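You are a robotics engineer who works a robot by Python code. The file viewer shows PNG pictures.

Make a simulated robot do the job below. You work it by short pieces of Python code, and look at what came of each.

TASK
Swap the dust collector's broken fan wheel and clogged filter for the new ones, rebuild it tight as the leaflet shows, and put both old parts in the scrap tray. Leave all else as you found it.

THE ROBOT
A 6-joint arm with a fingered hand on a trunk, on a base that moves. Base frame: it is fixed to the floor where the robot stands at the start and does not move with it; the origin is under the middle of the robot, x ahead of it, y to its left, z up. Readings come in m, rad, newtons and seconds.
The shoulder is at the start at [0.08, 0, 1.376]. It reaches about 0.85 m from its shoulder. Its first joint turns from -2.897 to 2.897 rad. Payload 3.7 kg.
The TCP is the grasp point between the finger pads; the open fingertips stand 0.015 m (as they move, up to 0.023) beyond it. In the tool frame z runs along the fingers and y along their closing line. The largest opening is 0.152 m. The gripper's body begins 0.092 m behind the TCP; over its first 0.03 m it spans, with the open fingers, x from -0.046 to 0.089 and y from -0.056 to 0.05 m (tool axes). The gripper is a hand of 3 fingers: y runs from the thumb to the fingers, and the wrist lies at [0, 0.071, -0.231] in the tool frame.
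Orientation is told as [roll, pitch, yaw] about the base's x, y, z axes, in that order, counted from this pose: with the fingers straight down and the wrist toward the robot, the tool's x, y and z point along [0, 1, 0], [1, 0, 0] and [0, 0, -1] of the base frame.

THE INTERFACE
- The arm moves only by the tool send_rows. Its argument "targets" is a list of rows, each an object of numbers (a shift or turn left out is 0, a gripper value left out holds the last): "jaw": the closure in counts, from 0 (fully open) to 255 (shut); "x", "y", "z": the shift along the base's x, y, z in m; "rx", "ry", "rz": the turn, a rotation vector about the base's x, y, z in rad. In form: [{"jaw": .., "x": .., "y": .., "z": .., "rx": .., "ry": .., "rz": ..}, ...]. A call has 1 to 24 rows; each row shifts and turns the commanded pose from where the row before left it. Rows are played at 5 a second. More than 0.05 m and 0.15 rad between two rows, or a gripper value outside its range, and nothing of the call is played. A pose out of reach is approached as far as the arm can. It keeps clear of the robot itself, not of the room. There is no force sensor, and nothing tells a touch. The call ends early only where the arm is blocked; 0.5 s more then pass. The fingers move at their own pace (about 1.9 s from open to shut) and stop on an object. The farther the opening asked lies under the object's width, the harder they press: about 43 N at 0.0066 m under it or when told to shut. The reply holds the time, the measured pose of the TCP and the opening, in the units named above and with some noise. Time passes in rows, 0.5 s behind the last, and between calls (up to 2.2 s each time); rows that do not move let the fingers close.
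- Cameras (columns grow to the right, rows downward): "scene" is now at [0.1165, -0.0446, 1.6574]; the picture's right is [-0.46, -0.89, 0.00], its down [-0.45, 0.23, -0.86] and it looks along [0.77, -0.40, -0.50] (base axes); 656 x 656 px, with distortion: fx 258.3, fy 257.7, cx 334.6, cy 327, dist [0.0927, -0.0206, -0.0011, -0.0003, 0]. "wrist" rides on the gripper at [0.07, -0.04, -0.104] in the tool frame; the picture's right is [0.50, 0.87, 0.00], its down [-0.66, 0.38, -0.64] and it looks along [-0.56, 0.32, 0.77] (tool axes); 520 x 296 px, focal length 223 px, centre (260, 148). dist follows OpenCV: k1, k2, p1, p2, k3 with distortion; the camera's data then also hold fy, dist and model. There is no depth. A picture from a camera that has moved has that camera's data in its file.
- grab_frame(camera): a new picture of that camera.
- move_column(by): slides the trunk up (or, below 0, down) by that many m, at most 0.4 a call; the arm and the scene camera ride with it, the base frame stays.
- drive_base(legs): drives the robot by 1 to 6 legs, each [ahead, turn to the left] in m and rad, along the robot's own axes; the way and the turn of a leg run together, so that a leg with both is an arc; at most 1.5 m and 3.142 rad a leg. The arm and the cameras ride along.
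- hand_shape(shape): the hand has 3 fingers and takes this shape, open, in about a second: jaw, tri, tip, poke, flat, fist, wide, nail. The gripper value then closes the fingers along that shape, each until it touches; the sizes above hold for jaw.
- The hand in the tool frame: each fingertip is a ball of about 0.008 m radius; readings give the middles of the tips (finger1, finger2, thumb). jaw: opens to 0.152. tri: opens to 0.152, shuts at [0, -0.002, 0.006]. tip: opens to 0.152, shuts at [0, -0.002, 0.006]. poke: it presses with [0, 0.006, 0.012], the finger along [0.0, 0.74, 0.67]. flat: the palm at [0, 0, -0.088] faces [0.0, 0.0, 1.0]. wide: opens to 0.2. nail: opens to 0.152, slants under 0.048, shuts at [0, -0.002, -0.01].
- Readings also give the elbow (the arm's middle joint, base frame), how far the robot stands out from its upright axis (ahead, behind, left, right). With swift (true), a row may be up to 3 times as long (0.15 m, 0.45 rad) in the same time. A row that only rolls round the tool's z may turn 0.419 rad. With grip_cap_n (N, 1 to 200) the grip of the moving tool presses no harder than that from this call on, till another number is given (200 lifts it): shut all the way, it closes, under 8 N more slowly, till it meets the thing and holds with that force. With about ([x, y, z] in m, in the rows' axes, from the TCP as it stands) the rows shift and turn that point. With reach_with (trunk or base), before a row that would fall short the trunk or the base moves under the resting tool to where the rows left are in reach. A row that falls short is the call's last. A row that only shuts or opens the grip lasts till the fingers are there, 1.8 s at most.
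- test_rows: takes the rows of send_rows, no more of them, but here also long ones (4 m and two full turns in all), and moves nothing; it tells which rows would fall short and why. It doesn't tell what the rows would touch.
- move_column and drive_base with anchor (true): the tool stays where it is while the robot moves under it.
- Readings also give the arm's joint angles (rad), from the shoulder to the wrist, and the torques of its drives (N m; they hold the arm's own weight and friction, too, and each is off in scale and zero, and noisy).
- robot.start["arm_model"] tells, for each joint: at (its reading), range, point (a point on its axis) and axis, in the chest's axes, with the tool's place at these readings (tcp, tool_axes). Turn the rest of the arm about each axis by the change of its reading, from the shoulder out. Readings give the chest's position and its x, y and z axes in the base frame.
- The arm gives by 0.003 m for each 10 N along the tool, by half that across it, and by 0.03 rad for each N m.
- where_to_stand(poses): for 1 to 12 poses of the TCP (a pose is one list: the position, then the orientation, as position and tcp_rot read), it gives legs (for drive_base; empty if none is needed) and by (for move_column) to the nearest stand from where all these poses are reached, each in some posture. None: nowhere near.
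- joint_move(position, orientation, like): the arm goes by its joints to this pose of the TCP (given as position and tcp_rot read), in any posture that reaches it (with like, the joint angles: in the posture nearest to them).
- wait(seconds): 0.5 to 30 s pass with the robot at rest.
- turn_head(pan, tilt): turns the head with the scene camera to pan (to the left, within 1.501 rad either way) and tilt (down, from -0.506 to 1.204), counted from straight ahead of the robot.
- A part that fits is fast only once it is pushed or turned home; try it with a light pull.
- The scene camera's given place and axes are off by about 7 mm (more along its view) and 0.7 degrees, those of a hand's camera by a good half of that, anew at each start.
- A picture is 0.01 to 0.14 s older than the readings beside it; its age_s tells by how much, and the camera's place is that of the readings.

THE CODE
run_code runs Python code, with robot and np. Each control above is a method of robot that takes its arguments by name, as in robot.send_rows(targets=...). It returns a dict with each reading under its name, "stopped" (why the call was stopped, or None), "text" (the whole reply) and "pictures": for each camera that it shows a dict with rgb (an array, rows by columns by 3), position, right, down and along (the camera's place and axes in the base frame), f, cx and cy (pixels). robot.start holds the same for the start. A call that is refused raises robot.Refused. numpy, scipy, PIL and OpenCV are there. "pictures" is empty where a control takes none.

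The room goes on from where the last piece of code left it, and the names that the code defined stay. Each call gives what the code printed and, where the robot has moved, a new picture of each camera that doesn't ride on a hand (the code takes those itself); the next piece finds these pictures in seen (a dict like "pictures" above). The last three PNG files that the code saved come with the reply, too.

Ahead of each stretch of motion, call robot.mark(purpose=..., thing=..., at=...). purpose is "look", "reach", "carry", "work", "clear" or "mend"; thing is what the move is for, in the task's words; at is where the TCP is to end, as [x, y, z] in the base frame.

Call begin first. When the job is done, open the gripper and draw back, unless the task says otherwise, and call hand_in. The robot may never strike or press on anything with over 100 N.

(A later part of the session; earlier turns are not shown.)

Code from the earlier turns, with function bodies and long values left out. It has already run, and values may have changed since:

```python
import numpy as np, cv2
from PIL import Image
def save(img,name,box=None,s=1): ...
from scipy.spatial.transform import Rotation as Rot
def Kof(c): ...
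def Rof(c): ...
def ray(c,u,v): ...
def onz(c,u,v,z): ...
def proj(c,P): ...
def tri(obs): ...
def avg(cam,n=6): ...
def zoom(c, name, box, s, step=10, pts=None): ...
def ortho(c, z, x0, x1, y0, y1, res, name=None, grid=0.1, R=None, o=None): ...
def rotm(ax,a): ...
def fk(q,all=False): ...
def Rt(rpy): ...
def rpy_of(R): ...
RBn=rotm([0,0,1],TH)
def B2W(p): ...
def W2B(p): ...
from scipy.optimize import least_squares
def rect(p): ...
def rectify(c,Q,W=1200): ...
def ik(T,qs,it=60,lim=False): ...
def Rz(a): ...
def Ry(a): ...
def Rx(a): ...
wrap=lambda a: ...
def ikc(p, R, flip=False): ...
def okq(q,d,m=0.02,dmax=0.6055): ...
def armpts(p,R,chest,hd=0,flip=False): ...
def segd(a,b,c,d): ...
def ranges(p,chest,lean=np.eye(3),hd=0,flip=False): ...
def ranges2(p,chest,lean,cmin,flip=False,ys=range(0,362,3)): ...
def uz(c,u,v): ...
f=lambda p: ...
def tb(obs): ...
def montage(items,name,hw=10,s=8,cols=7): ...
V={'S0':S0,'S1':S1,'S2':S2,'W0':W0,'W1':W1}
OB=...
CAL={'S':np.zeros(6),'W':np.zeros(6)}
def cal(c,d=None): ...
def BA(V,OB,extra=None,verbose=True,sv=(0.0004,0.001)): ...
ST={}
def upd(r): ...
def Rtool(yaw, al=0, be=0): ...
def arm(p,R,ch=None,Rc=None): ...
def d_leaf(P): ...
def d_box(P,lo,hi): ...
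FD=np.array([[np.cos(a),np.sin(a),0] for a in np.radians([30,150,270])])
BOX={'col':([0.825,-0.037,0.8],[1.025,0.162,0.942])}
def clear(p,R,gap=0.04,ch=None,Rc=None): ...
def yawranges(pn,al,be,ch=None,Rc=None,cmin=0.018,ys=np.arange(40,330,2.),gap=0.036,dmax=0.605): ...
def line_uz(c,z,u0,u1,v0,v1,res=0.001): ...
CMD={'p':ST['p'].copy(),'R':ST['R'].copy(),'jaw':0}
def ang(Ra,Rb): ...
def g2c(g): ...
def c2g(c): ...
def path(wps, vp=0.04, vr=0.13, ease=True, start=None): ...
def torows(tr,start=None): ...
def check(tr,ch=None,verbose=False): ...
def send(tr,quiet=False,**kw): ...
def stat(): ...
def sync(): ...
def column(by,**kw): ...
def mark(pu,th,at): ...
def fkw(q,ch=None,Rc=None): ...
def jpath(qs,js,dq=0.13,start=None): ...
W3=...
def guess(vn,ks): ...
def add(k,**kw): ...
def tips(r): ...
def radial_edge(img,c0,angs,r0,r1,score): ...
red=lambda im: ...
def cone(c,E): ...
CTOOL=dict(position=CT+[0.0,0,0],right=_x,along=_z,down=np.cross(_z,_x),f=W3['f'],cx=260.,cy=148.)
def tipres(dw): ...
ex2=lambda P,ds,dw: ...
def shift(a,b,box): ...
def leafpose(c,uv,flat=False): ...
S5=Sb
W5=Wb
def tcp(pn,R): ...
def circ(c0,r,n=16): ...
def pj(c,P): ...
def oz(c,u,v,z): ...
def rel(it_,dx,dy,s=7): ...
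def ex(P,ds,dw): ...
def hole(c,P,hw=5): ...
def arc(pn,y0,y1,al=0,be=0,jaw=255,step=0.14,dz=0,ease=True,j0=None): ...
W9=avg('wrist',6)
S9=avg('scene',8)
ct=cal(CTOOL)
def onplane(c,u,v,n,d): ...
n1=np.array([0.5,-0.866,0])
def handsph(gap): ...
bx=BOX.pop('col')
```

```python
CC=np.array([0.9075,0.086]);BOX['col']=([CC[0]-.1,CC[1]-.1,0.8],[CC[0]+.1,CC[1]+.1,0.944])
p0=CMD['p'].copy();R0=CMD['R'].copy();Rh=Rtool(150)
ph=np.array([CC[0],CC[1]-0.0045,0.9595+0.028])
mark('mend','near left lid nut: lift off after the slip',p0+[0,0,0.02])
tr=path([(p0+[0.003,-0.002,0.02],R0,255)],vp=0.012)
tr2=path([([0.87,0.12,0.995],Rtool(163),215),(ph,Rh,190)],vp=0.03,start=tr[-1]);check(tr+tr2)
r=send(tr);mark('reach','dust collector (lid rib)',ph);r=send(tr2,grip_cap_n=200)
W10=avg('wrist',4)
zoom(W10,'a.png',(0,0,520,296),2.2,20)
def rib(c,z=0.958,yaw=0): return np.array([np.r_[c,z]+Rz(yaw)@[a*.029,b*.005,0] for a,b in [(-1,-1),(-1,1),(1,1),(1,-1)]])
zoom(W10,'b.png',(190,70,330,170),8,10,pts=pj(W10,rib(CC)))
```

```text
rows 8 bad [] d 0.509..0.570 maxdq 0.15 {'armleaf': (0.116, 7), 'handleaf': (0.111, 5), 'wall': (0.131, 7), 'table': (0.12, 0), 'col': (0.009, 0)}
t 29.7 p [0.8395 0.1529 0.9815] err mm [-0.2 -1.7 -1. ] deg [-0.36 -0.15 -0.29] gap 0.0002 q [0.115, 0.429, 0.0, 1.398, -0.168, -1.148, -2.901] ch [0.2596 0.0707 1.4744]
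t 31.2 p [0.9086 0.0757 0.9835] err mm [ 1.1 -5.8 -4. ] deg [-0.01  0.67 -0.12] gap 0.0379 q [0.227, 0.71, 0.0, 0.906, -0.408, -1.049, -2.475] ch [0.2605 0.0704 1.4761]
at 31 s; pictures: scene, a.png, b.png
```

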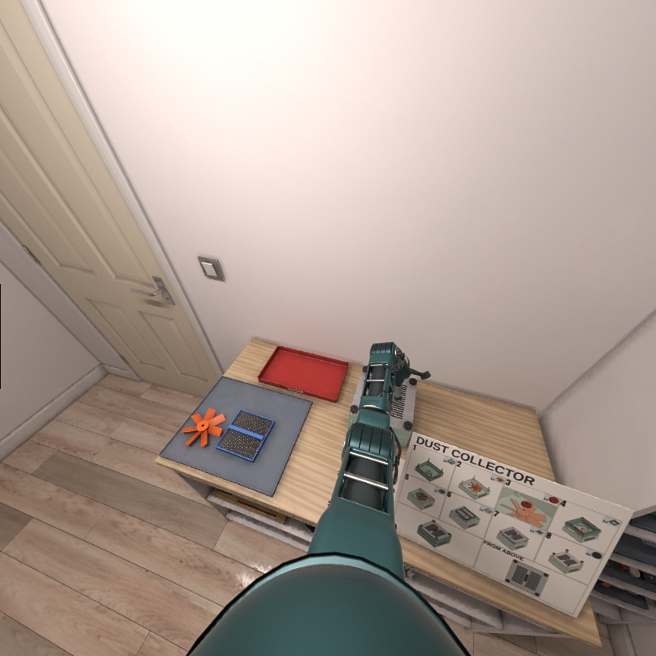

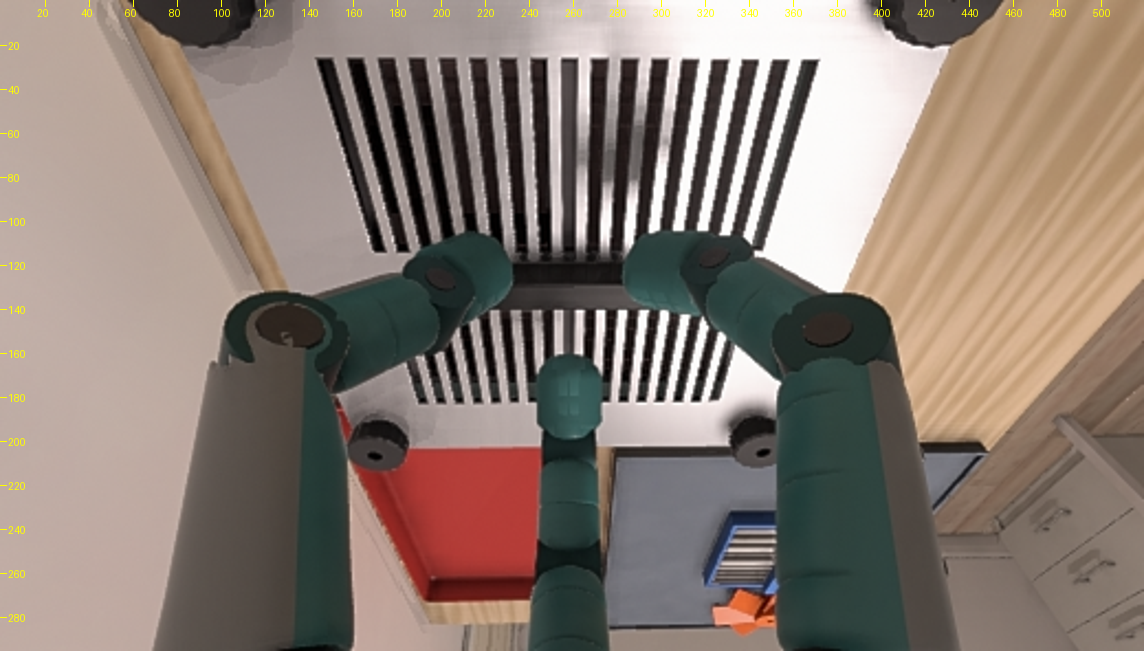

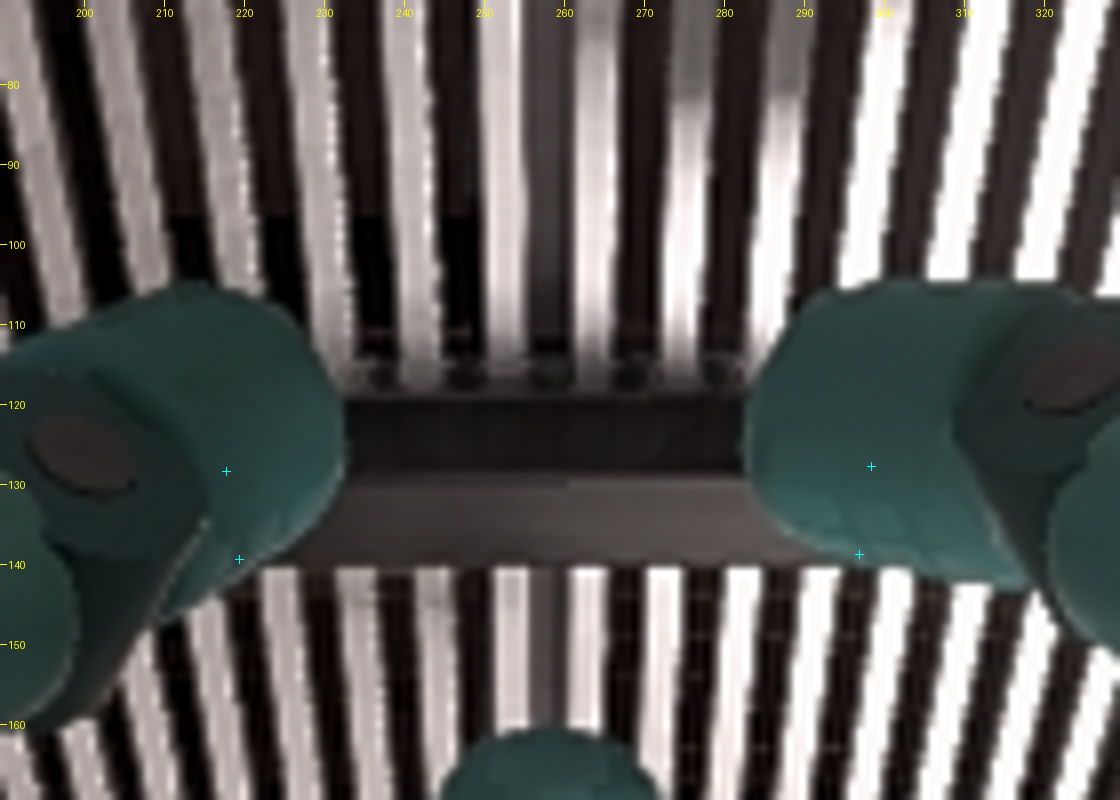

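```python
def campose(c):
    R=Rof(c);U,_,Vt=np.linalg.svd(R);R=U@Vt;Rtl=RBn.T@R@Rof(CTOOL).T
    return W2B(c['position'])-Rtl@CTOOL['position'],Rtl
print(campose(W10)[0])
for i in range(4):
    g=robot.grab_frame(camera='wrist');print(g.keys() if i==0 else '',g.get('t'),np.round(campose(g['pictures']['wrist'])[0],4))
for i in range(2):
    upd(robot.wait(seconds=0.5));stat()
    p,R=fkw(np.array(ST['r']['joint angles']));print('fk',np.round(p,4))
```

```text
[0.9079305  0.07769716 0.98443546]
dict_keys(['stopped', 'text', 'taken', 'pictures']) None [0.9079 0.0777 0.9844]
 None [0.9079 0.0777 0.9844]
 None [0.9079 0.0777 0.9844]
 None [0.9079 0.0777 0.9844]
t 31.7 p [0.908  0.076  0.9834] err mm [ 0.5 -5.5 -4.1] deg [-0.04  0.62 -0.01] gap 0.0387 q [0.225, 0.707, 0.0, 0.911, -0.41, -1.051, -2.478] ch [0.2603 0.0706 1.4761]
fk [0.907  0.0779 0.9854]
t 32.2 p [0.9069 0.0774 0.9858] err mm [-0.6 -4.1 -1.7] deg [-0.04  0.62 -0.01] gap 0.0387 q [0.225, 0.707, 0.0, 0.911, -0.408, -1.051, -2.478] ch [0.26   0.0706 1.4761]
fk [0.9067 0.0783 0.9855]
at 32 s; pictures: scene
```

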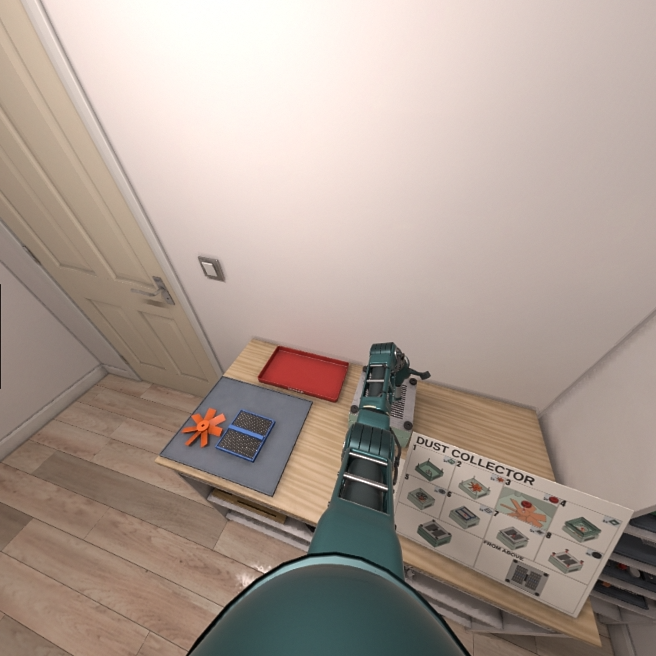

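```python
g=robot.grab_frame(camera='wrist')['pictures']['wrist'];print(np.round(campose(g)[0],4),np.degrees(Rot.from_matrix(campose(g)[1]@ST['R'].T).as_rotvec()))
CTOOL['position']=np.array([0.0700,-0.0404,-0.104])
ds,dw,PP=BA(V,OB,ex2,sv=(0.0003,0.001),verbose=False);CAL['S'],CAL['W']=ds,dw;print(np.round(dw,4),np.round(tipres(dw),2));ct=cal(CTOOL)
for k in ['nNL','nNR','nFL','nFR','colT','colB','matBR']: print(k,np.round(W2B(PP[k]),4))
PAIRS=[]
def upd(r):
    if 'position' in r:
        ST['r']=r;ST['pr']=W2B(r['position']);ST['Rr']=RBn.T@Rt(r['tcp_rot']);ST['ch']=W2B(r['chest position']);ST['Rc']=RBn.T@np.array(r['chest axes']).T
        ST['w']=robot.grab_frame(camera='wrist')['pictures']['wrist'];ST['p'],ST['R']=campose(ST['w'])
        PAIRS.append(ST['R'].T@(ST['pr']-ST['p']))
    return r
upd(ST['r']);stat()
ZT=W2B(PP['nNL'])[2];ZL=ZT-0.016
print('rib',oz(W10,258,129.2,ZT-0.002),oz(W10,258,140.2,ZT-0.002),oz(W10,258,119.3,ZL))
print('slots',[np.round(oz(W10,u,v,ZL),4) for u,v in [(143,25.5),(371.5,26.5),(189,182.5),(326.5,181)]])
print('nuts',oz(W10,169.5,206.3,ZT),oz(W10,346.3,205,ZT))
montage([('',W10,169.5,206.3),('',W10,346.3,205),('',W10,143,25.5),('',W10,371.5,26.5),('',W10,189,182.5),('',W10,326.5,181)],'a.png',hw=14,s=7,cols=6)
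```

```text
[0.908  0.0786 0.9857] [ 0.01641887 -0.09592945 -0.00680141]
[ 0.0008 -0.0056 -0.0068 -0.0016  0.0035 -0.0002] [ 0.42  0.24 -0.13 -0.69 -0.23 -0.61 -0.11  0.02]
nNL [0.8366 0.1561 0.9598]
nNR [ 0.8364 -0.0165  0.9598]
nFL [1.0093 0.1559 0.9598]
nFR [ 1.009  -0.0168  0.9598]
colT [0.8232 0.1697 0.9434]
colB [0.8228 0.1689 0.8352]
matBR [0.8669 0.3457 0.8419]
t 32.2 p [0.9084 0.0787 0.9852] err mm [ 0.9 -2.8 -2.3] deg [-0.02  0.52 -0.02] gap 0.0387 q [0.225, 0.707, 0.0, 0.911, -0.408, -1.051, -2.478] ch [0.26   0.0706 1.4761]
rib [0.90808818 0.08158433 0.95777732] [0.90812921 0.09166063 0.95777732] [0.90798613 0.08220176 0.94377732]
slots [array([0.9744, 0.0175, 0.9438]), array([0.8409, 0.0182, 0.9438]), array([0.9756, 0.1545, 0.9438]), array([0.841 , 0.1543, 0.9438])]
nuts [0.99394923 0.17043797 0.95977732] [0.822089   0.17149816 0.95977732]
at 32 s; pictures: a.png
```

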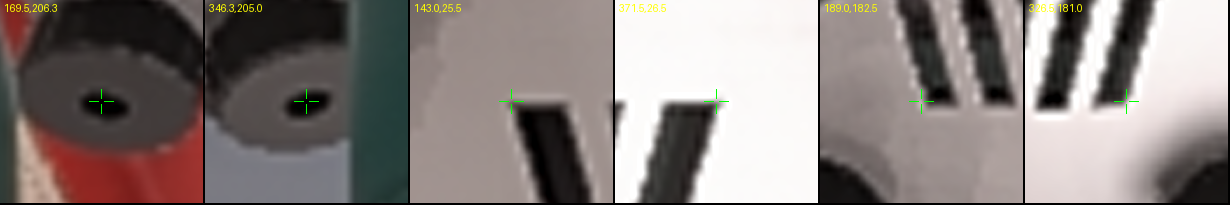

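```python
CMD['p']=CMD['p']+[0.0003,-0.0027,-0.0019]
CC=np.array([0.908,0.0863]);pg=np.array([CC[0],CC[1]-0.0045,0.9597])
mark('reach','dust collector (lid rib)',pg)
r=send(path([(pg,Rh,195)],vp=0.012))
r=send([(pg,Rh,232)]);print(r['fingertips'],r['joint torques'])
Wa=avg('wrist',2)
mark('carry','dust collector: lift',pg+[0,0,0.008])
r=send(path([(pg+[0,0,0.009],Rh,232)],vp=0.003,ease=False));print(r['fingertips'],r['joint torques'])
Wb=avg('wrist',2)
Image.fromarray(np.vstack([Wa['rgb'],Wb['rgb']])).resize((1040,1184),Image.BICUBIC).save('a.png')
```

```text
t 33.2 p [0.908  0.0832 0.9602] err mm [-0.   1.4  0.5] deg [0.   0.41 0.04] gap 0.037 q [0.216, 0.728, 0.0, 0.778, -0.445, -0.949, -2.412] ch [0.2592 0.07   1.4749]
t 33.9 p [0.9062 0.0803 0.9581] err mm [-1.8 -1.5 -1.6] deg [-0.21  0.68 -0.02] gap 0.0248 q [0.218, 0.726, 0.0, 0.777, -0.449, -0.948, -2.412] ch [0.2606 0.0687 1.4758]
[[0.0088, 0.005, 0.001], [-0.0153, 0.0092, 0.0032], [-0.0001, -0.0085, -0.0005]] [-4.33, 14.8, -1.7, 6.83, 1.24, 0.71, 0.54]
t 35.2 p [0.9094 0.083  0.9696] err mm [1.4 1.2 0.9] deg [-0.05  0.53  0.23] gap 0.0151 q [0.216, 0.721, 0.0, 0.831, -0.433, -0.991, -2.435] ch [0.2621 0.0698 1.4758]
[[0.0045, 0.0027, 0.0012], [-0.0057, 0.0045, 0.0009], [0.0002, -0.0031, -0.0034]] [-1.07, 12.47, -1.83, 5.06, -0.27, 0.66, 0.08]
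at 35 s; pictures: scene, a.png
```

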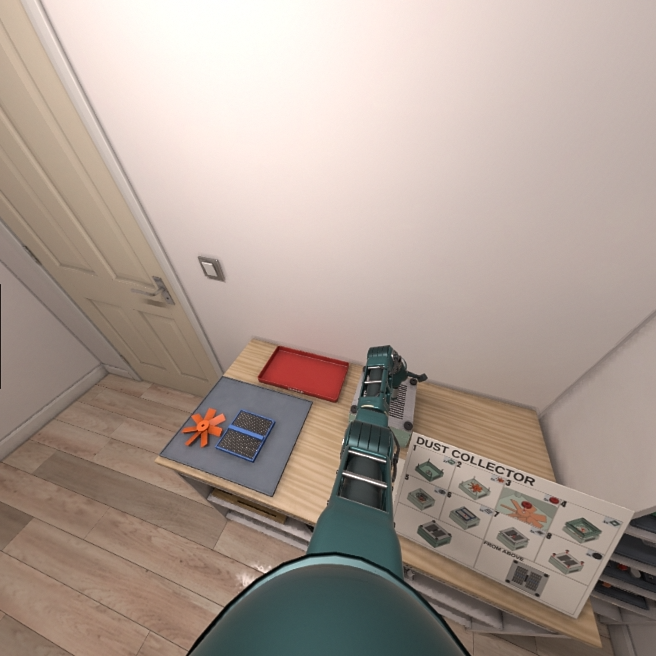

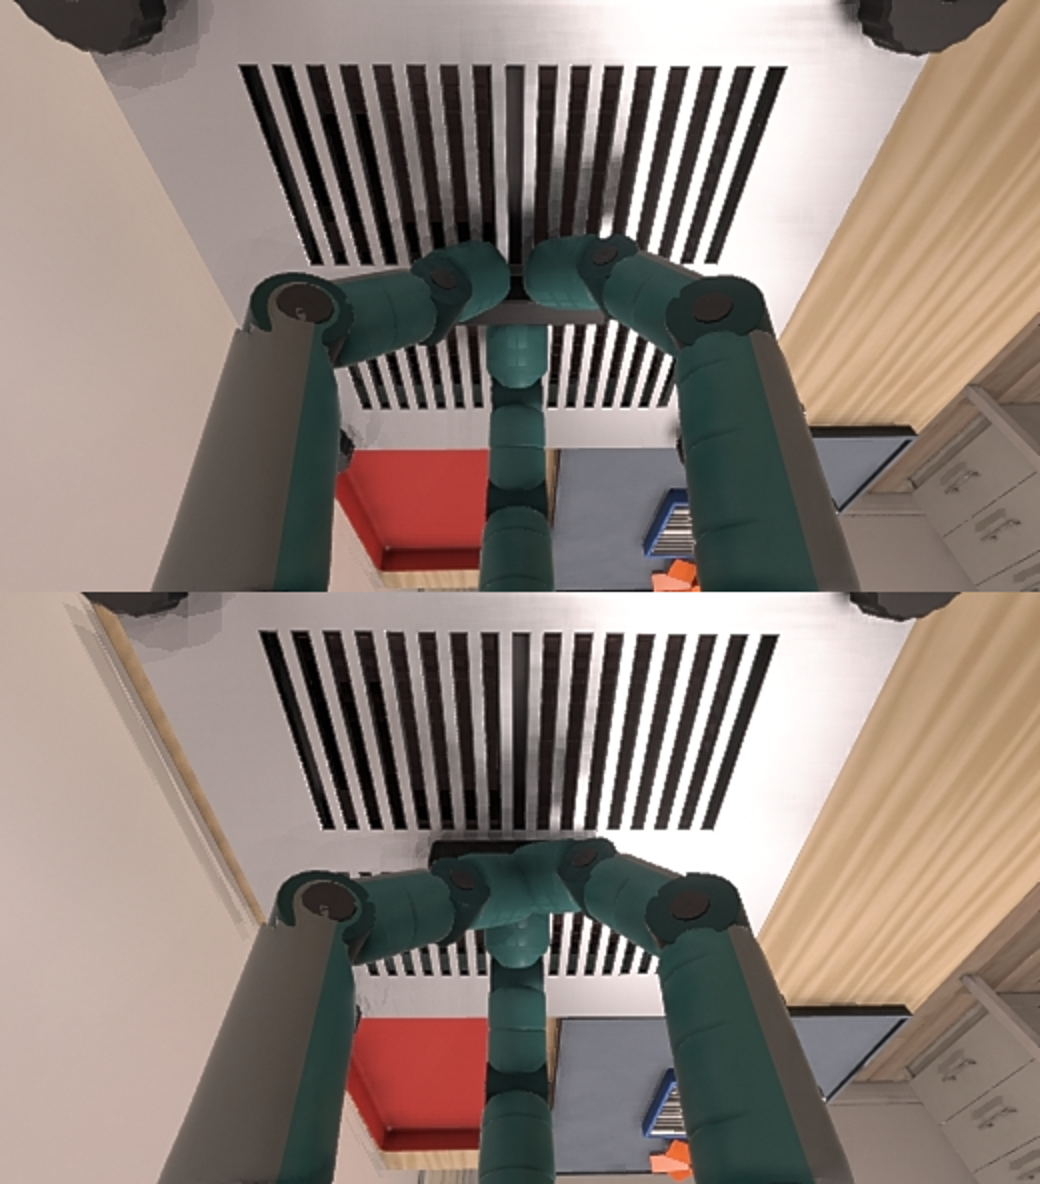

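```python
def subcorner(c,u,v,w=3):
    g=cv2.cvtColor(c['rgb'],cv2.COLOR_RGB2GRAY);p=np.array([[[u,v]]],np.float32)
    return cv2.cornerSubPix(g,p,(w,w),(-1,-1),(3,50,1e-3))[0,0].astype(float)
def fitpose(c,M,uv,x0,free=(0,1,2,3,4,5),verbose=True):
    M=np.array(M,float);x0=np.array(x0,float);free=list(free)
    def full(y): x=x0.copy();x[free]=y;return x
    P=lambda x:M@Rot.from_rotvec(x[3:]).as_matrix().T+x[:3]
    s=least_squares(lambda y:(pj(c,P(full(y)))-np.array(uv)).ravel(),x0[free]);x=full(s.x)
    if verbose: print('pos',np.round(x[:3],4),'deg',np.round(np.degrees(x[3:]),2),'res',np.round(s.fun,1))
    return x
SL=np.array([[.0668,-.0682,0],[-.0668,-.0682,0],[.0668,.0682,0],[-.0668,.0682,0]])
it=[]
for c,uv in [(W10,[(143,25.5),(371.5,26.5),(189.5,183),(326,182)]),(Wa,[(119,32),(393,33),(181,203.5),(335,203)]),(Wb,[(129.5,19),(389.5,21),(186,191),(329,190.5)])]:
    uv=[subcorner(c,*p) for p in uv];it+=[('',c,*p) for p in uv];fitpose(c,SL,uv,[.908,.086,.944,0,0,0])
montage(it,'a.png',hw=10,s=7,cols=8)
Image.fromarray(np.vstack([Wa['rgb'][100:200,190:330],Wb['rgb'][100:200,190:330]])).resize((840,1200),Image.BICUBIC).save('b.png')
```

```text
pos [0.9078 0.0863 0.9441] deg [ 0.38 -0.09 -0.26] res [-0.  -0.1 -0.1  0.1 -0.1 -0.   0.3 -0.1]
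pos [0.9064 0.0859 0.9448] deg [0.2  0.62 0.05] res [ 0.1  0.1  0.2 -0.4  0.6  0.2 -1.1  0.3]
pos [0.9084 0.0854 0.9448] deg [-0.23 -0.26 -0.34] res [-0.1 -0.  -0.4  0.8 -1.5 -0.5  2.3 -0.7]
at 35 s; pictures: a.png, b.png
```

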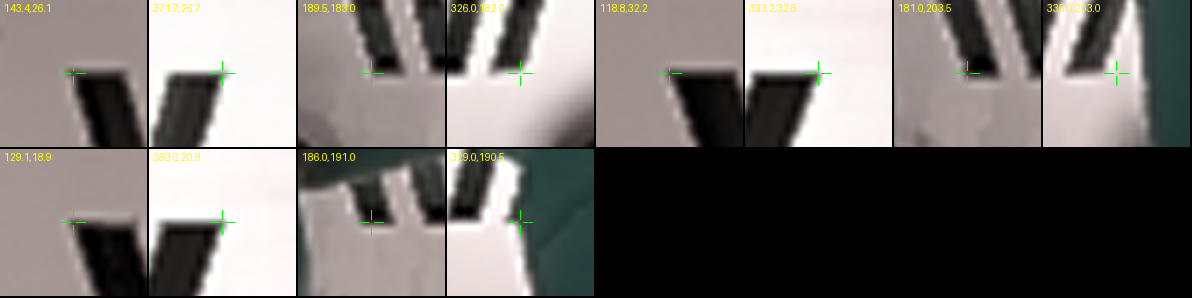

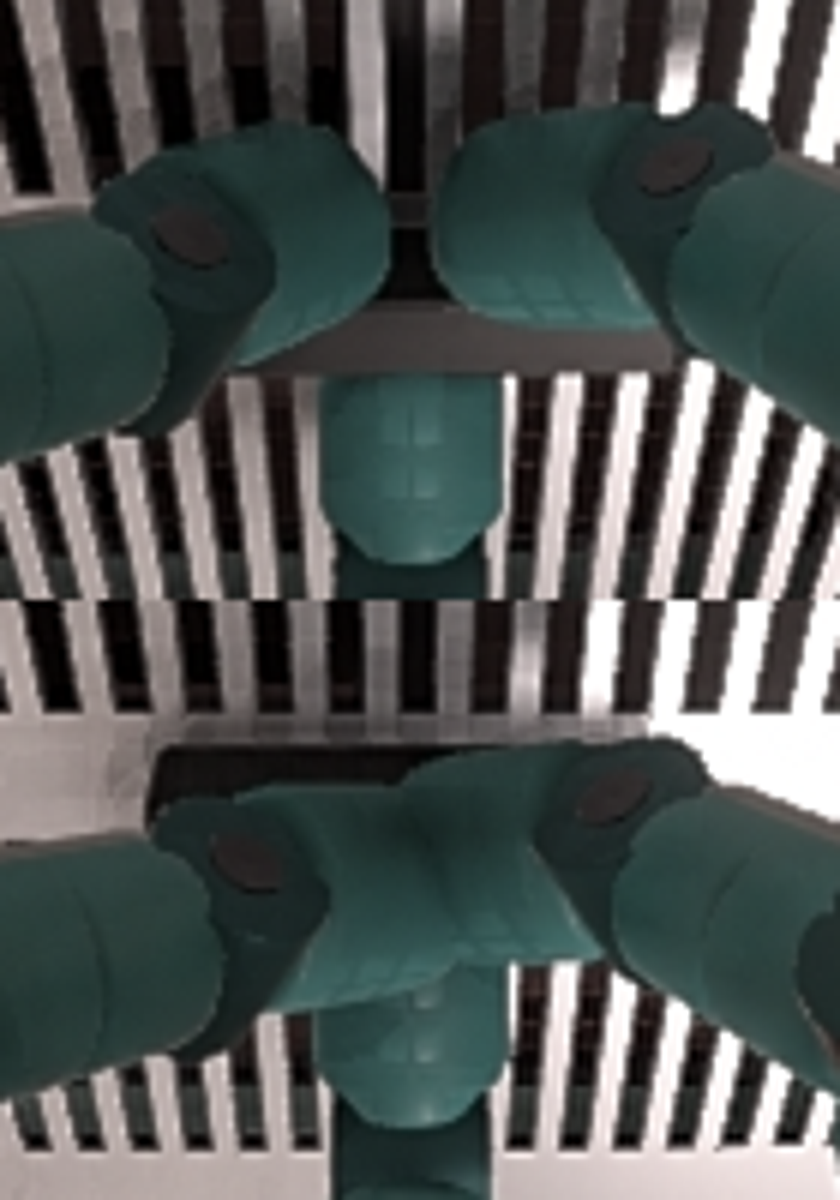

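```python
CC=np.array([0.9082,0.0857]);pg=np.array([CC[0],CC[1]-0.009,0.9588])
mark('mend','dust collector (lid rib): grip anew',pg)
p0=CMD['p'].copy()
r=send([(np.r_[pg[:2],p0[2]+0.002],Rh,185),(np.r_[pg[:2],p0[2]+0.002],Rh,185)]+path([(pg,Rh,185)],vp=0.006,start=(np.r_[pg[:2],p0[2]+0.002],Rh,185)));print(r['fingertips'])
r=send([(pg,Rh,255)],grip_cap_n=10);print(r['fingertips'],r['joint torques'])
Wa=avg('wrist',2);zoom(Wa,'a.png',(110,10,410,220),3.6,10)
```

```text
t 36.5 p [0.9074 0.0781 0.9613] err mm [-0.8  1.4  2.5] deg [-0.02  0.51  0.09] gap 0.0423 q [0.225, 0.723, 0.0, 0.789, -0.438, -0.951, -2.426] ch [0.2606 0.0696 1.4752]
[[0.025, 0.0138, 0.0062], [-0.0247, 0.0144, 0.0062], [0.0003, -0.0289, 0.0073]]
t 37.2 p [0.9077 0.0781 0.9611] err mm [-0.5  1.4  2.3] deg [-0.05  0.4   0.08] gap 0.0308 q [0.225, 0.721, 0.0, 0.792, -0.438, -0.951, -2.424] ch [0.2608 0.0698 1.4751]
[[0.0202, 0.0107, 0.0053], [-0.0204, 0.0125, 0.0057], [0.0009, -0.0234, 0.0059]] [-1.22, 12.51, -1.79, 4.98, -0.42, 0.22, 0.05]
at 37 s; pictures: scene, a.png
```

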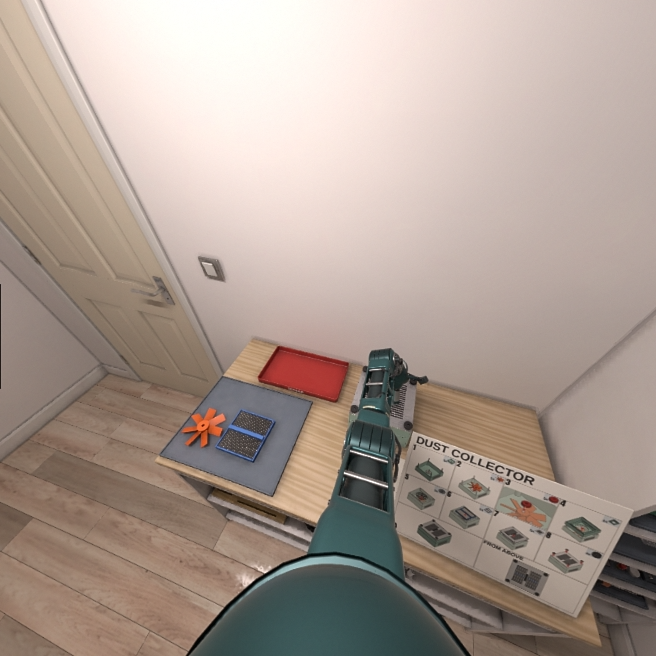

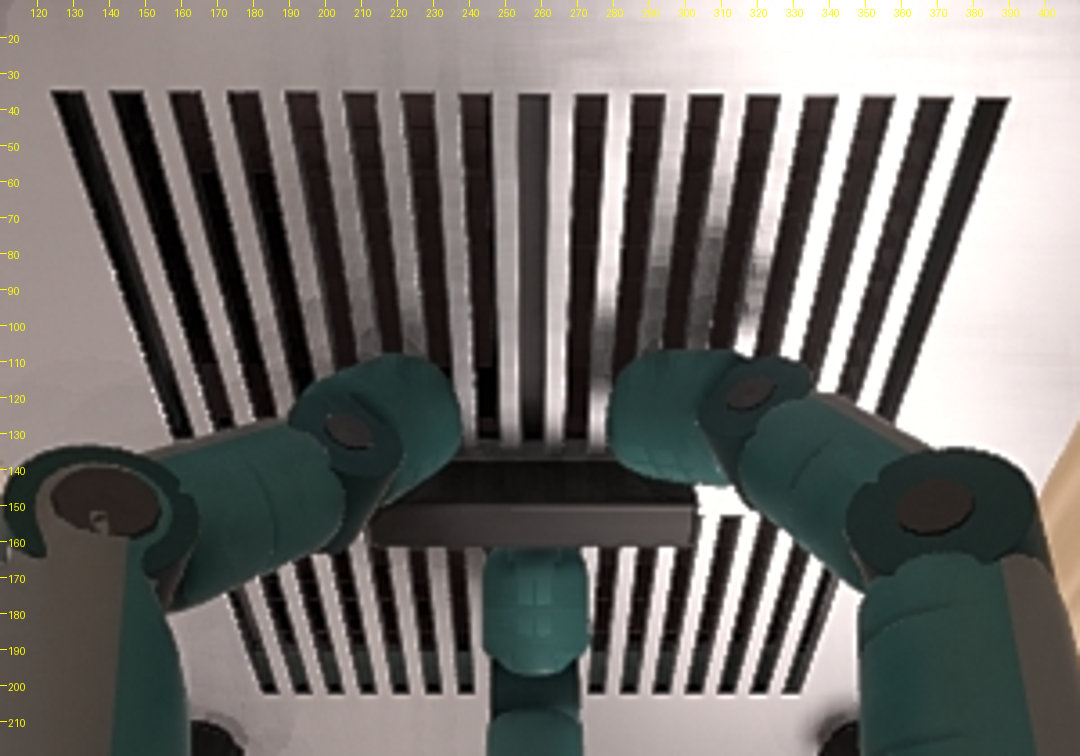

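```python
g=robot.grab_frame(camera='wrist')['pictures']['wrist'];print(campose(g)[0]);zoom(g,'b.png',(180,80,340,220),4,10)
pg=pg+[0,-0.001,-0.002]
r=send([(pg,Rh,255),(pg,Rh,255)]);print(r['fingertips'],r['joint torques'])
Wa=avg('wrist',2);zoom(Wa,'a.png',(180,80,340,220),4,10)
```

```text
[0.90771588 0.07808283 0.96112814]
t 38.1 p [0.9062 0.0776 0.9607] err mm [-2.   1.9  3.9] deg [-0.02  0.32  0.12] gap 0.0139 q [0.229, 0.726, 0.0, 0.782, -0.438, -0.942, -2.424] ch [0.2591 0.0703 1.4756]
[[0.0101, 0.0066, 0.0057], [-0.0191, 0.0108, 0.0063], [-0.0001, -0.0124, 0.0054]] [-0.74, 11.75, -2.02, 4.25, -0.46, 0.3, -0.02]
at 38 s; pictures: scene, b.png, a.png
```

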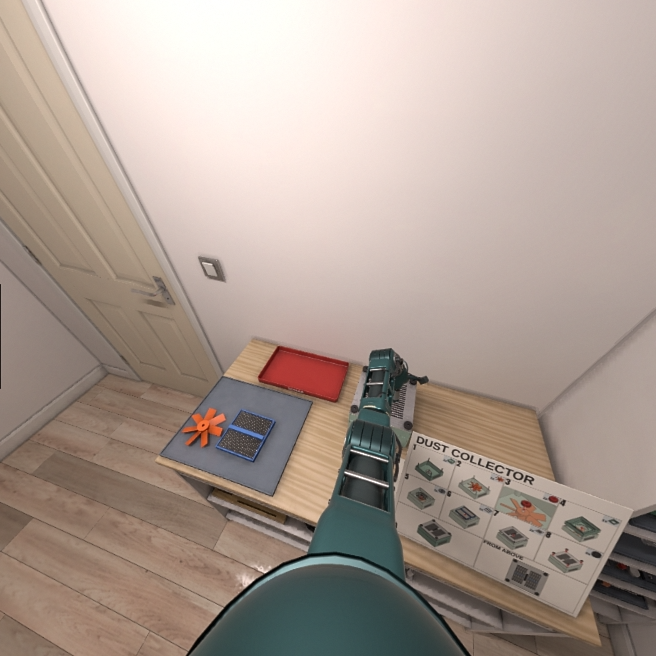

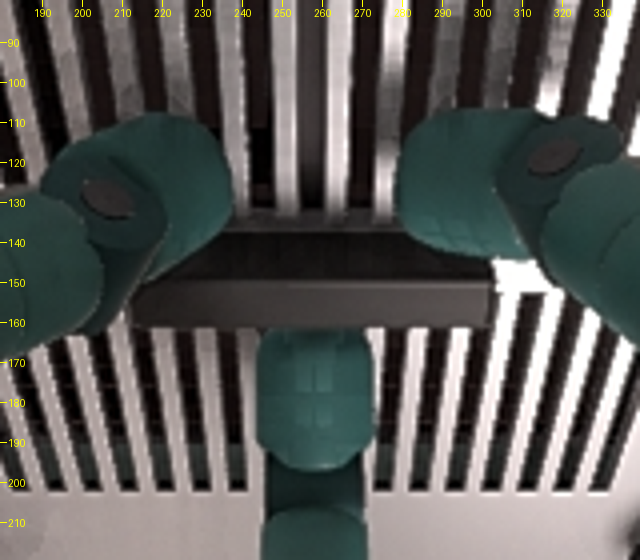

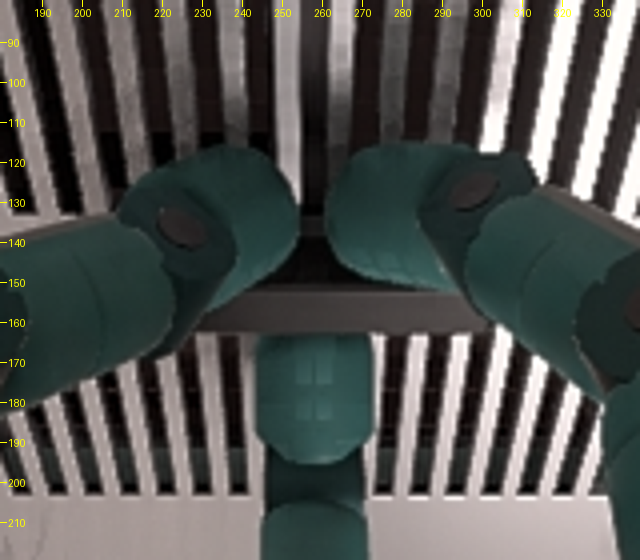

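```python
r=send([(pg,Rh,255)]*3,grip_cap_n=18);print(r['fingertips'],r['joint torques'],np.round(fkw(np.array(r['joint angles']))[0],4))
Wa=avg('wrist',2)
mark('carry','dust collector: lift',pg+[0,0,0.01])
r=send(path([(pg+[0,0.001,0.011],Rh,255)],vp=0.003,ease=False));print(r['fingertips'],r['joint torques'],np.round(fkw(np.array(r['joint angles']))[0],4))
Wb=avg('wrist',2)
Image.fromarray(np.vstack([Wa['rgb'],Wb['rgb']])).resize((1040,1184),Image.BICUBIC).save('a.png')
```

```text
t 39.1 p [0.907  0.0777 0.959 ] err mm [-1.2  2.   2.2] deg [ 0.09  0.31 -0.04] gap 0.0085 q [0.229, 0.726, 0.0, 0.778, -0.438, -0.941, -2.424] ch [0.2603 0.0706 1.4749]
[[0.0039, 0.0034, 0.0035], [-0.0179, 0.0094, 0.0051], [-0.0008, -0.0049, 0.0032]] [-1.14, 12.72, -1.91, 4.63, -0.25, 0.27, -0.04] [0.9087 0.0762 0.96  ]
t 40.3 p [0.9083 0.0767 0.9607] err mm [ 0.1  0.  -7.1] deg [-0.15  0.88 -0.22] gap 0.0073 q [0.225, 0.712, 0.0, 0.819, -0.436, -0.974, -2.433] ch [0.2653 0.0694 1.4754]
[[0.0038, 0.0025, 0.0039], [-0.0179, 0.0094, 0.0051], [-0.0008, -0.0049, 0.0032]] [-3.04, 18.19, -1.39, 9.04, -0.06, 0.22, 0.04] [0.9085 0.0761 0.9617]
at 40 s; pictures: scene, a.png
```

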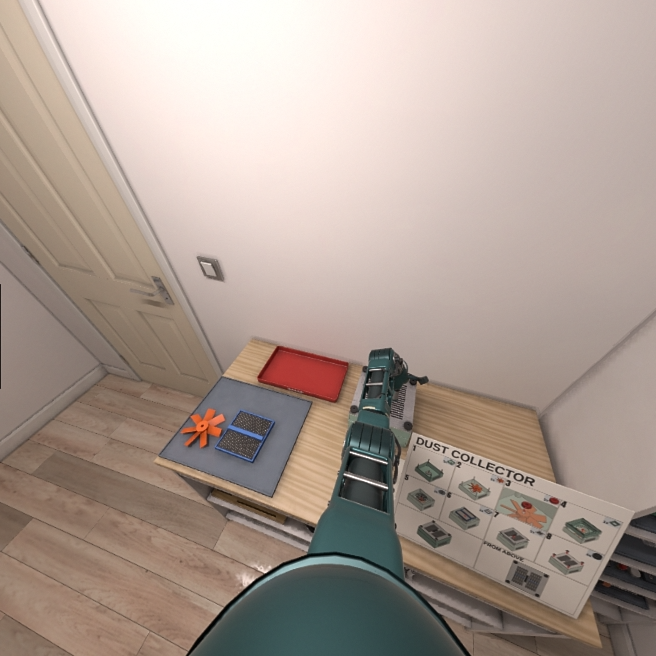

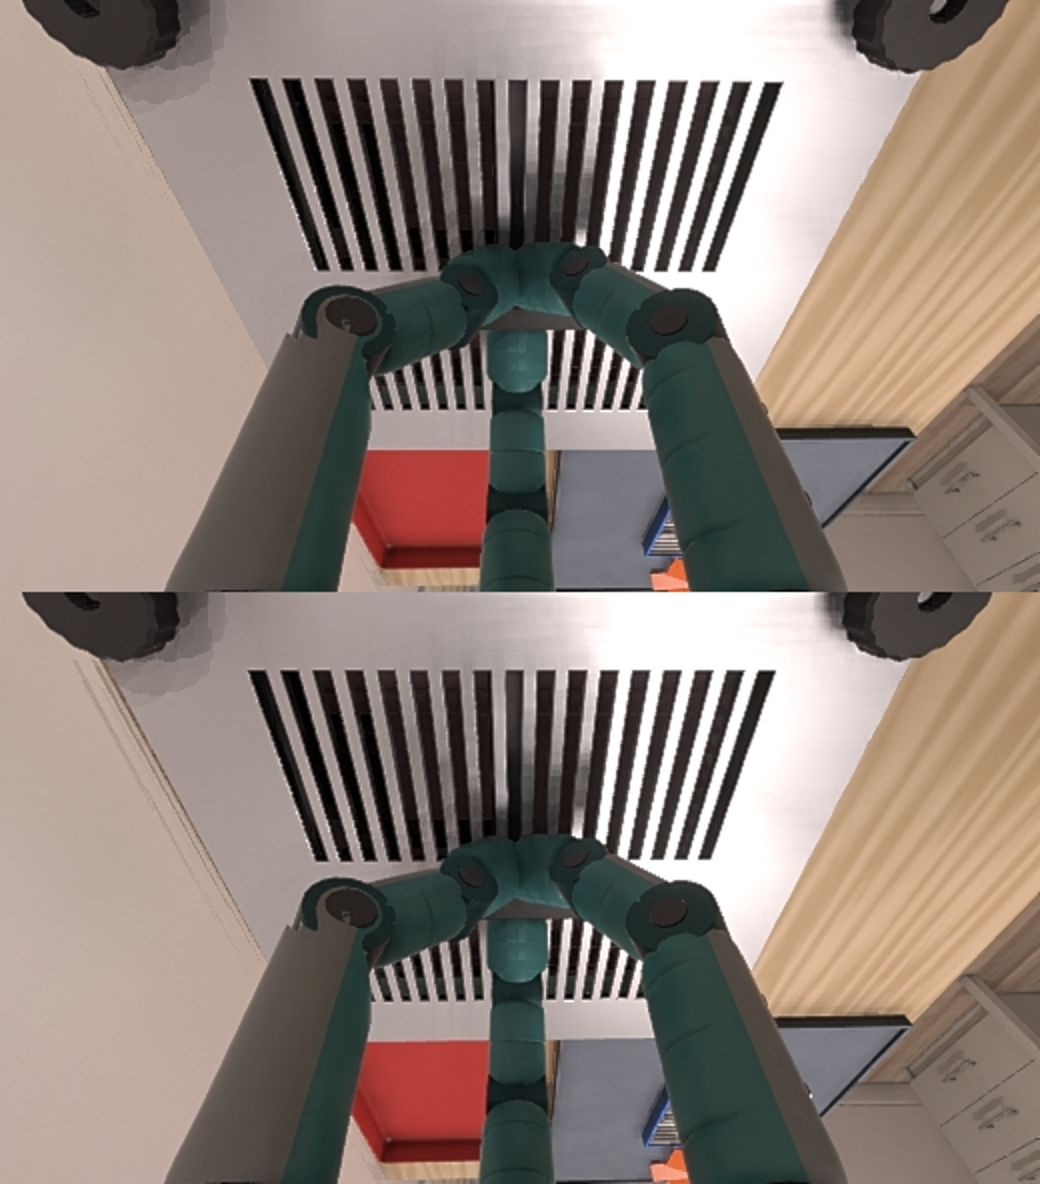

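```python
off=CMD['p']-np.r_[CC,0];CW=np.array([0.778,0.232])
mark('carry','dust collector: to the front of the bench',np.r_[CW,0]+off)
tr=path([(np.r_[c,0]+off,Rh,255) for c in [(0.887,0.122),(0.80,0.139),(0.778,0.168),CW]],vp=0.016);BOX.pop('col');check(tr)
r=send(tr);print(r['fingertips'],r['joint torques'])
Wb=avg('wrist',2);zoom(Wb,'a.png',(0,0,520,296),2.2,20)
```

```text
rows 16 bad [] d 0.477..0.574 maxdq 0.10 {'armleaf': (0.109, 0), 'handleaf': (0.053, 9), 'wall': (0.143, 0), 'table': (0.12, 0)}
t 44.0 p [0.776  0.2237 0.9691] err mm [-2.   0.7  1.3] deg [0.06 0.48 0.01] gap 0.0002 q [-0.147, 0.361, 0.0, 1.461, -0.553, -1.4, -2.227] ch [0.2615 0.0711 1.475 ]
[[0.0048, 0.0031, 0.005], [-0.0072, 0.0042, 0.0061], [0.0003, -0.0053, 0.0061]] [-1.7, 10.92, -1.58, 6.29, -0.64, 0.38, 0.09]
at 44 s; pictures: scene, a.png
```

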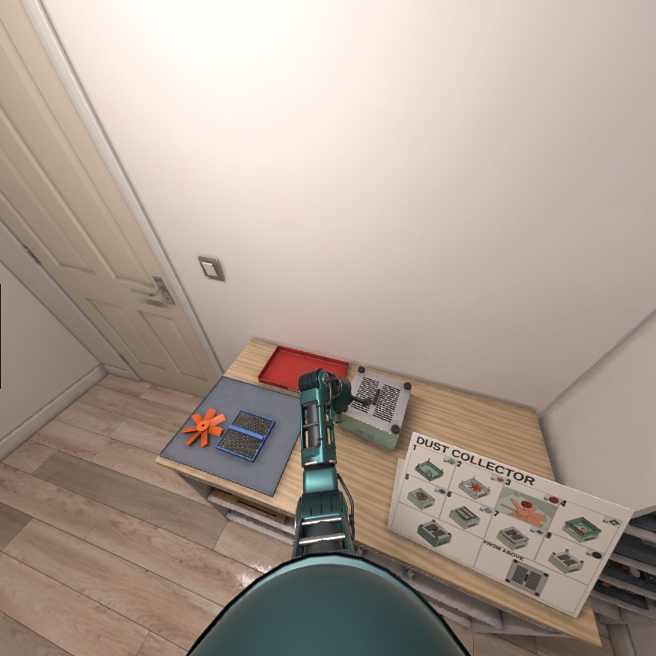

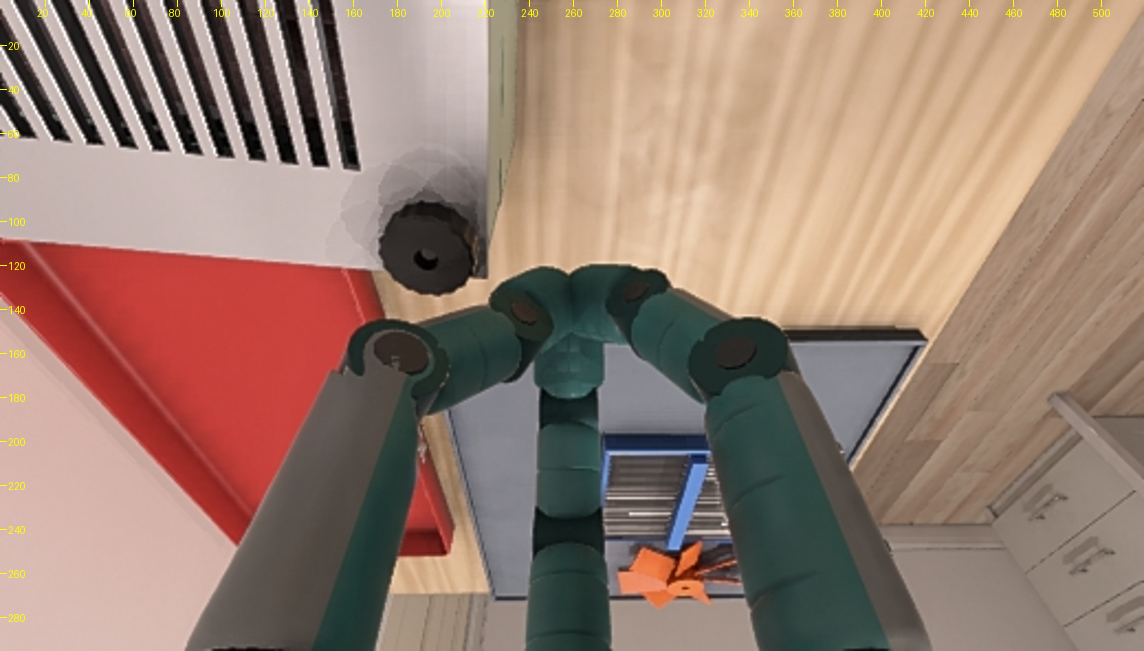

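```python
Sb=avg('scene',6)
it=[('',Wb,193,117.5),('',Wb,163.5,77),('',Wb,221,126),('',Sb,361.7,369.7),('',Sb,407.5,385.3),('',Sb,396.5,430)]
montage(it,'a.png',hw=12,s=7,cols=6)
print(oz(Wb,193,117.5,ZT),oz(Wb,163.5,77,ZL),oz(Wb,221,126,ZL),oz(Wb,0,107.5,ZL),oz(Wb,221.5,10,ZL))
for i in it[3:]: print(oz(Sb,i[2],i[3],0.954))
ortho(cal(Sb),0.835,0.45,1.15,-0.5,0.8,0.0012,'b.png',grid=0.05,R=RBn,o=np.zeros(3));
```

```text
[0.81494085 0.20675067 0.95977732] [0.83259818 0.18822734 0.94377732] [0.80198706 0.2239937  0.94377732] [0.94495305 0.20863595 0.94377732] [0.79399157 0.15352423 0.94377732]
[0.98454798 0.1851776  0.954     ]
[0.96845813 0.01631774 0.954     ]
[0.79435876 0.03245215 0.954     ]
at 44 s; pictures: a.png, b.png
```

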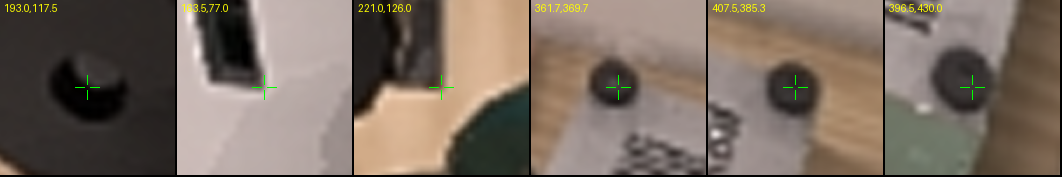

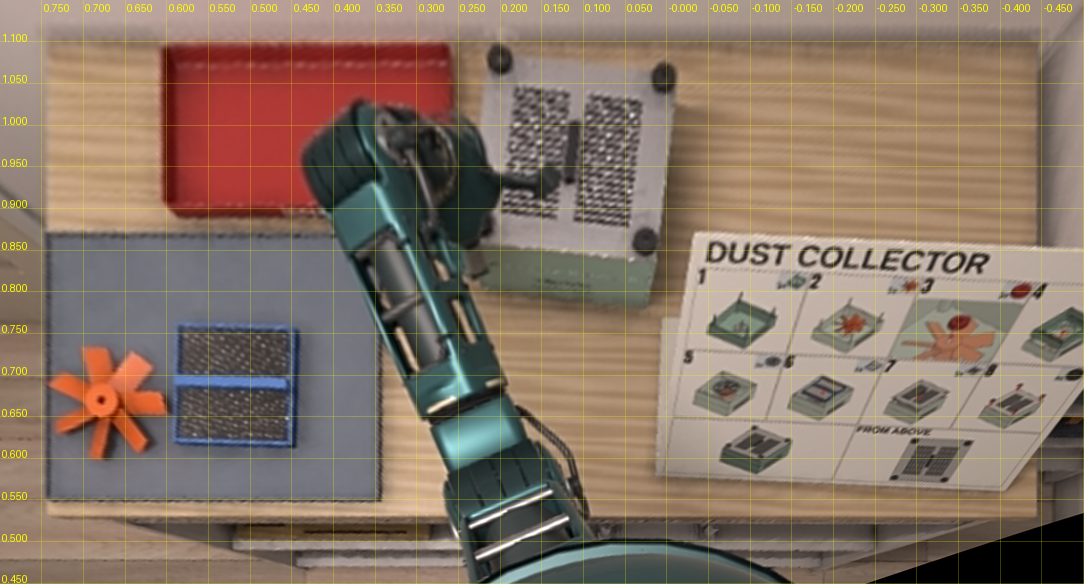

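```python
CC=np.array([0.8915,0.112]);CY=np.radians(-6.2)
Rh=Rtool(166);ax=np.r_[CC,0]+Rz(CY)@[0.022,-0.001,0];pg=ax+[0,0,0.9597];ph=pg+[0,0,0.024]
p0=CMD['p'].copy();R0=CMD['R'].copy()
mark('mend','dust collector (lid rib): grip anew at its far end',pg)
tr=path([(p0+[0.012,-0.008,0.025],R0,235),([0.87,0.145,0.997],Rtool(160),200),(ph,Rh,192)],vp=0.03);check(tr)
r=send(tr,grip_cap_n=200)
Wa=avg('wrist',2);zoom(Wa,'a.png',(110,10,410,220),3.6,10,pts=np.vstack([pj(Wa,rib(CC,0.958,CY)),pj(Wa,SL@Rz(CY).T+np.r_[CC,ZL])]))
```

```text
rows 8 bad [] d 0.492..0.570 maxdq 0.15 {'armleaf': (0.119, 7), 'handleaf': (0.118, 1), 'wall': (0.119, 7), 'table': (0.136, 0)}
t 46.0 p [0.9121 0.1115 0.9823] err mm [-1.1  2.9 -1.4] deg [ 0.07  0.24 -0.15] gap 0.0378 q [0.195, 0.691, 0.0, 0.937, -0.248, -0.972, -2.754] ch [0.2616 0.0708 1.475 ]
at 46 s; pictures: scene, a.png
```

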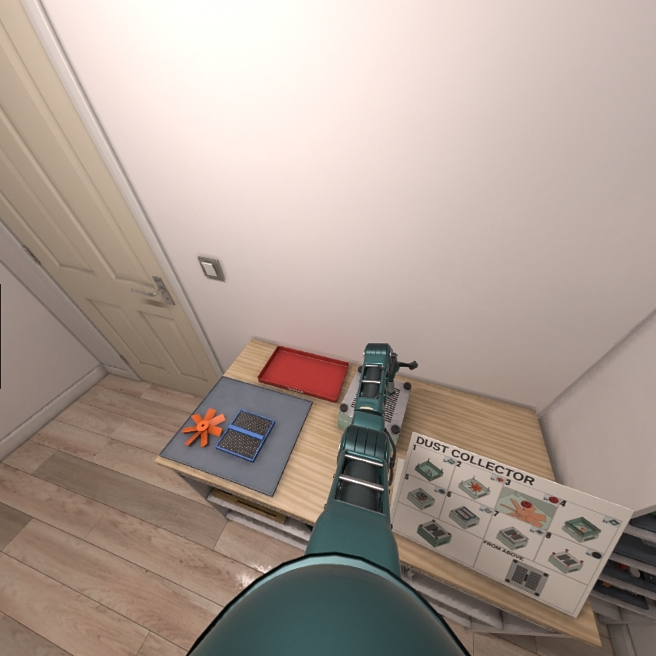

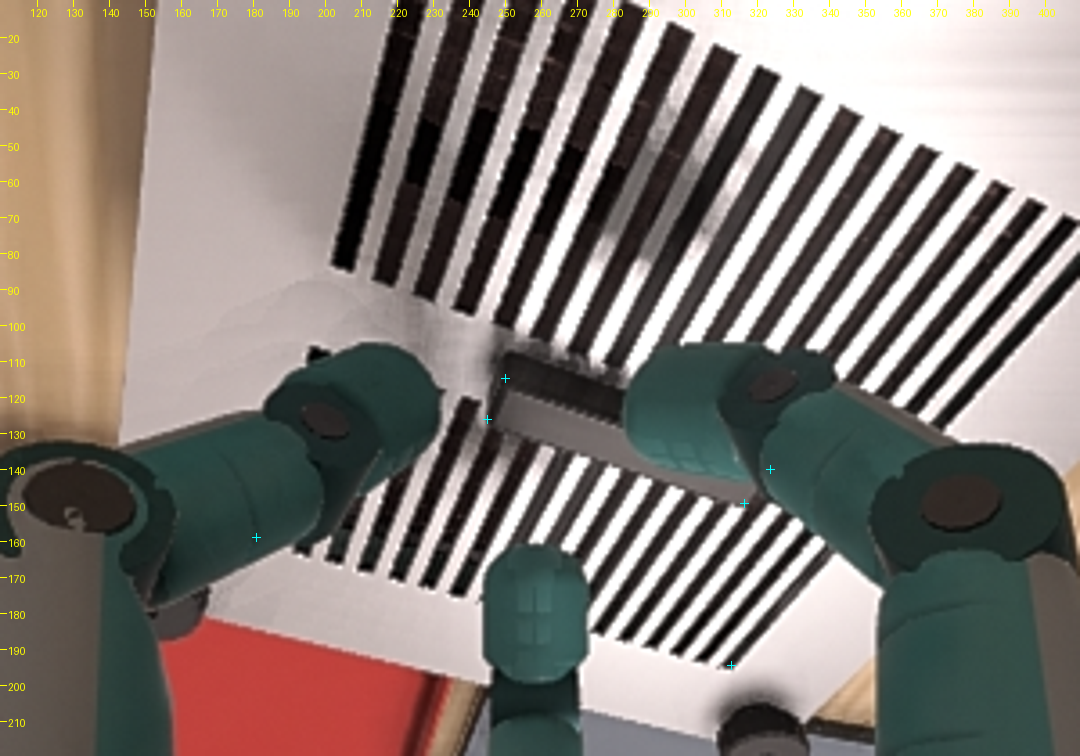

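```python
e1,e2=oz(Wa,250,117.7,0.958),oz(Wa,245.2,128.7,0.958);E=(e1+e2)/2;print(e1,e2)
CC=(E-Rz(CY)@[0.029,0,0])[:2];print(CC)
CMD['p']=CMD['p']+[-0.0008,0.0018,0]
pg=np.r_[CC,0.9593]+Rz(CY)@[0.022,-0.001,0]
r=send(path([(pg,Rh,205)],vp=0.009));print(r['fingertips'],r['joint torques'])
r=send([(pg,Rh,255)]*3,grip_cap_n=12);print(r['fingertips'],r['joint torques'])
Wa=avg('wrist',2);zoom(Wa,'a.png',(110,10,410,220),3.6,10)
```

```text
[0.91922236 0.10615145 0.958     ] [0.92022756 0.11595218 0.958     ]
[0.89089458 0.1141838 ]
t 47.3 p [0.9137 0.1093 0.9605] err mm [ 1.  -1.5  1.2] deg [-0.16  0.3  -0.24] gap 0.0289 q [0.199, 0.714, 0.0, 0.805, -0.269, -0.871, -2.723] ch [0.2615 0.071  1.475 ]
[[0.0179, 0.0107, 0.0053], [-0.018, 0.0101, 0.0061], [0.0001, -0.0213, 0.0054]] [-1.55, 12.84, -1.7, 5.75, -0.12, 0.5, 0.04]
t 48.4 p [0.9164 0.1064 0.9639] err mm [ 3.8 -4.4  4.6] deg [-0.16 -0.15 -0.12] gap 0.0068 q [0.201, 0.717, 0.0, 0.81, -0.269, -0.869, -2.726] ch [0.2603 0.0689 1.4754]
[[0.0106, 0.0071, 0.0072], [-0.0129, 0.0068, 0.0069], [0.0009, -0.0118, 0.0054]] [-2.71, 8.32, -1.35, 2.07, 0.63, -1.31, 0.13]
at 48 s; pictures: scene, a.png
```

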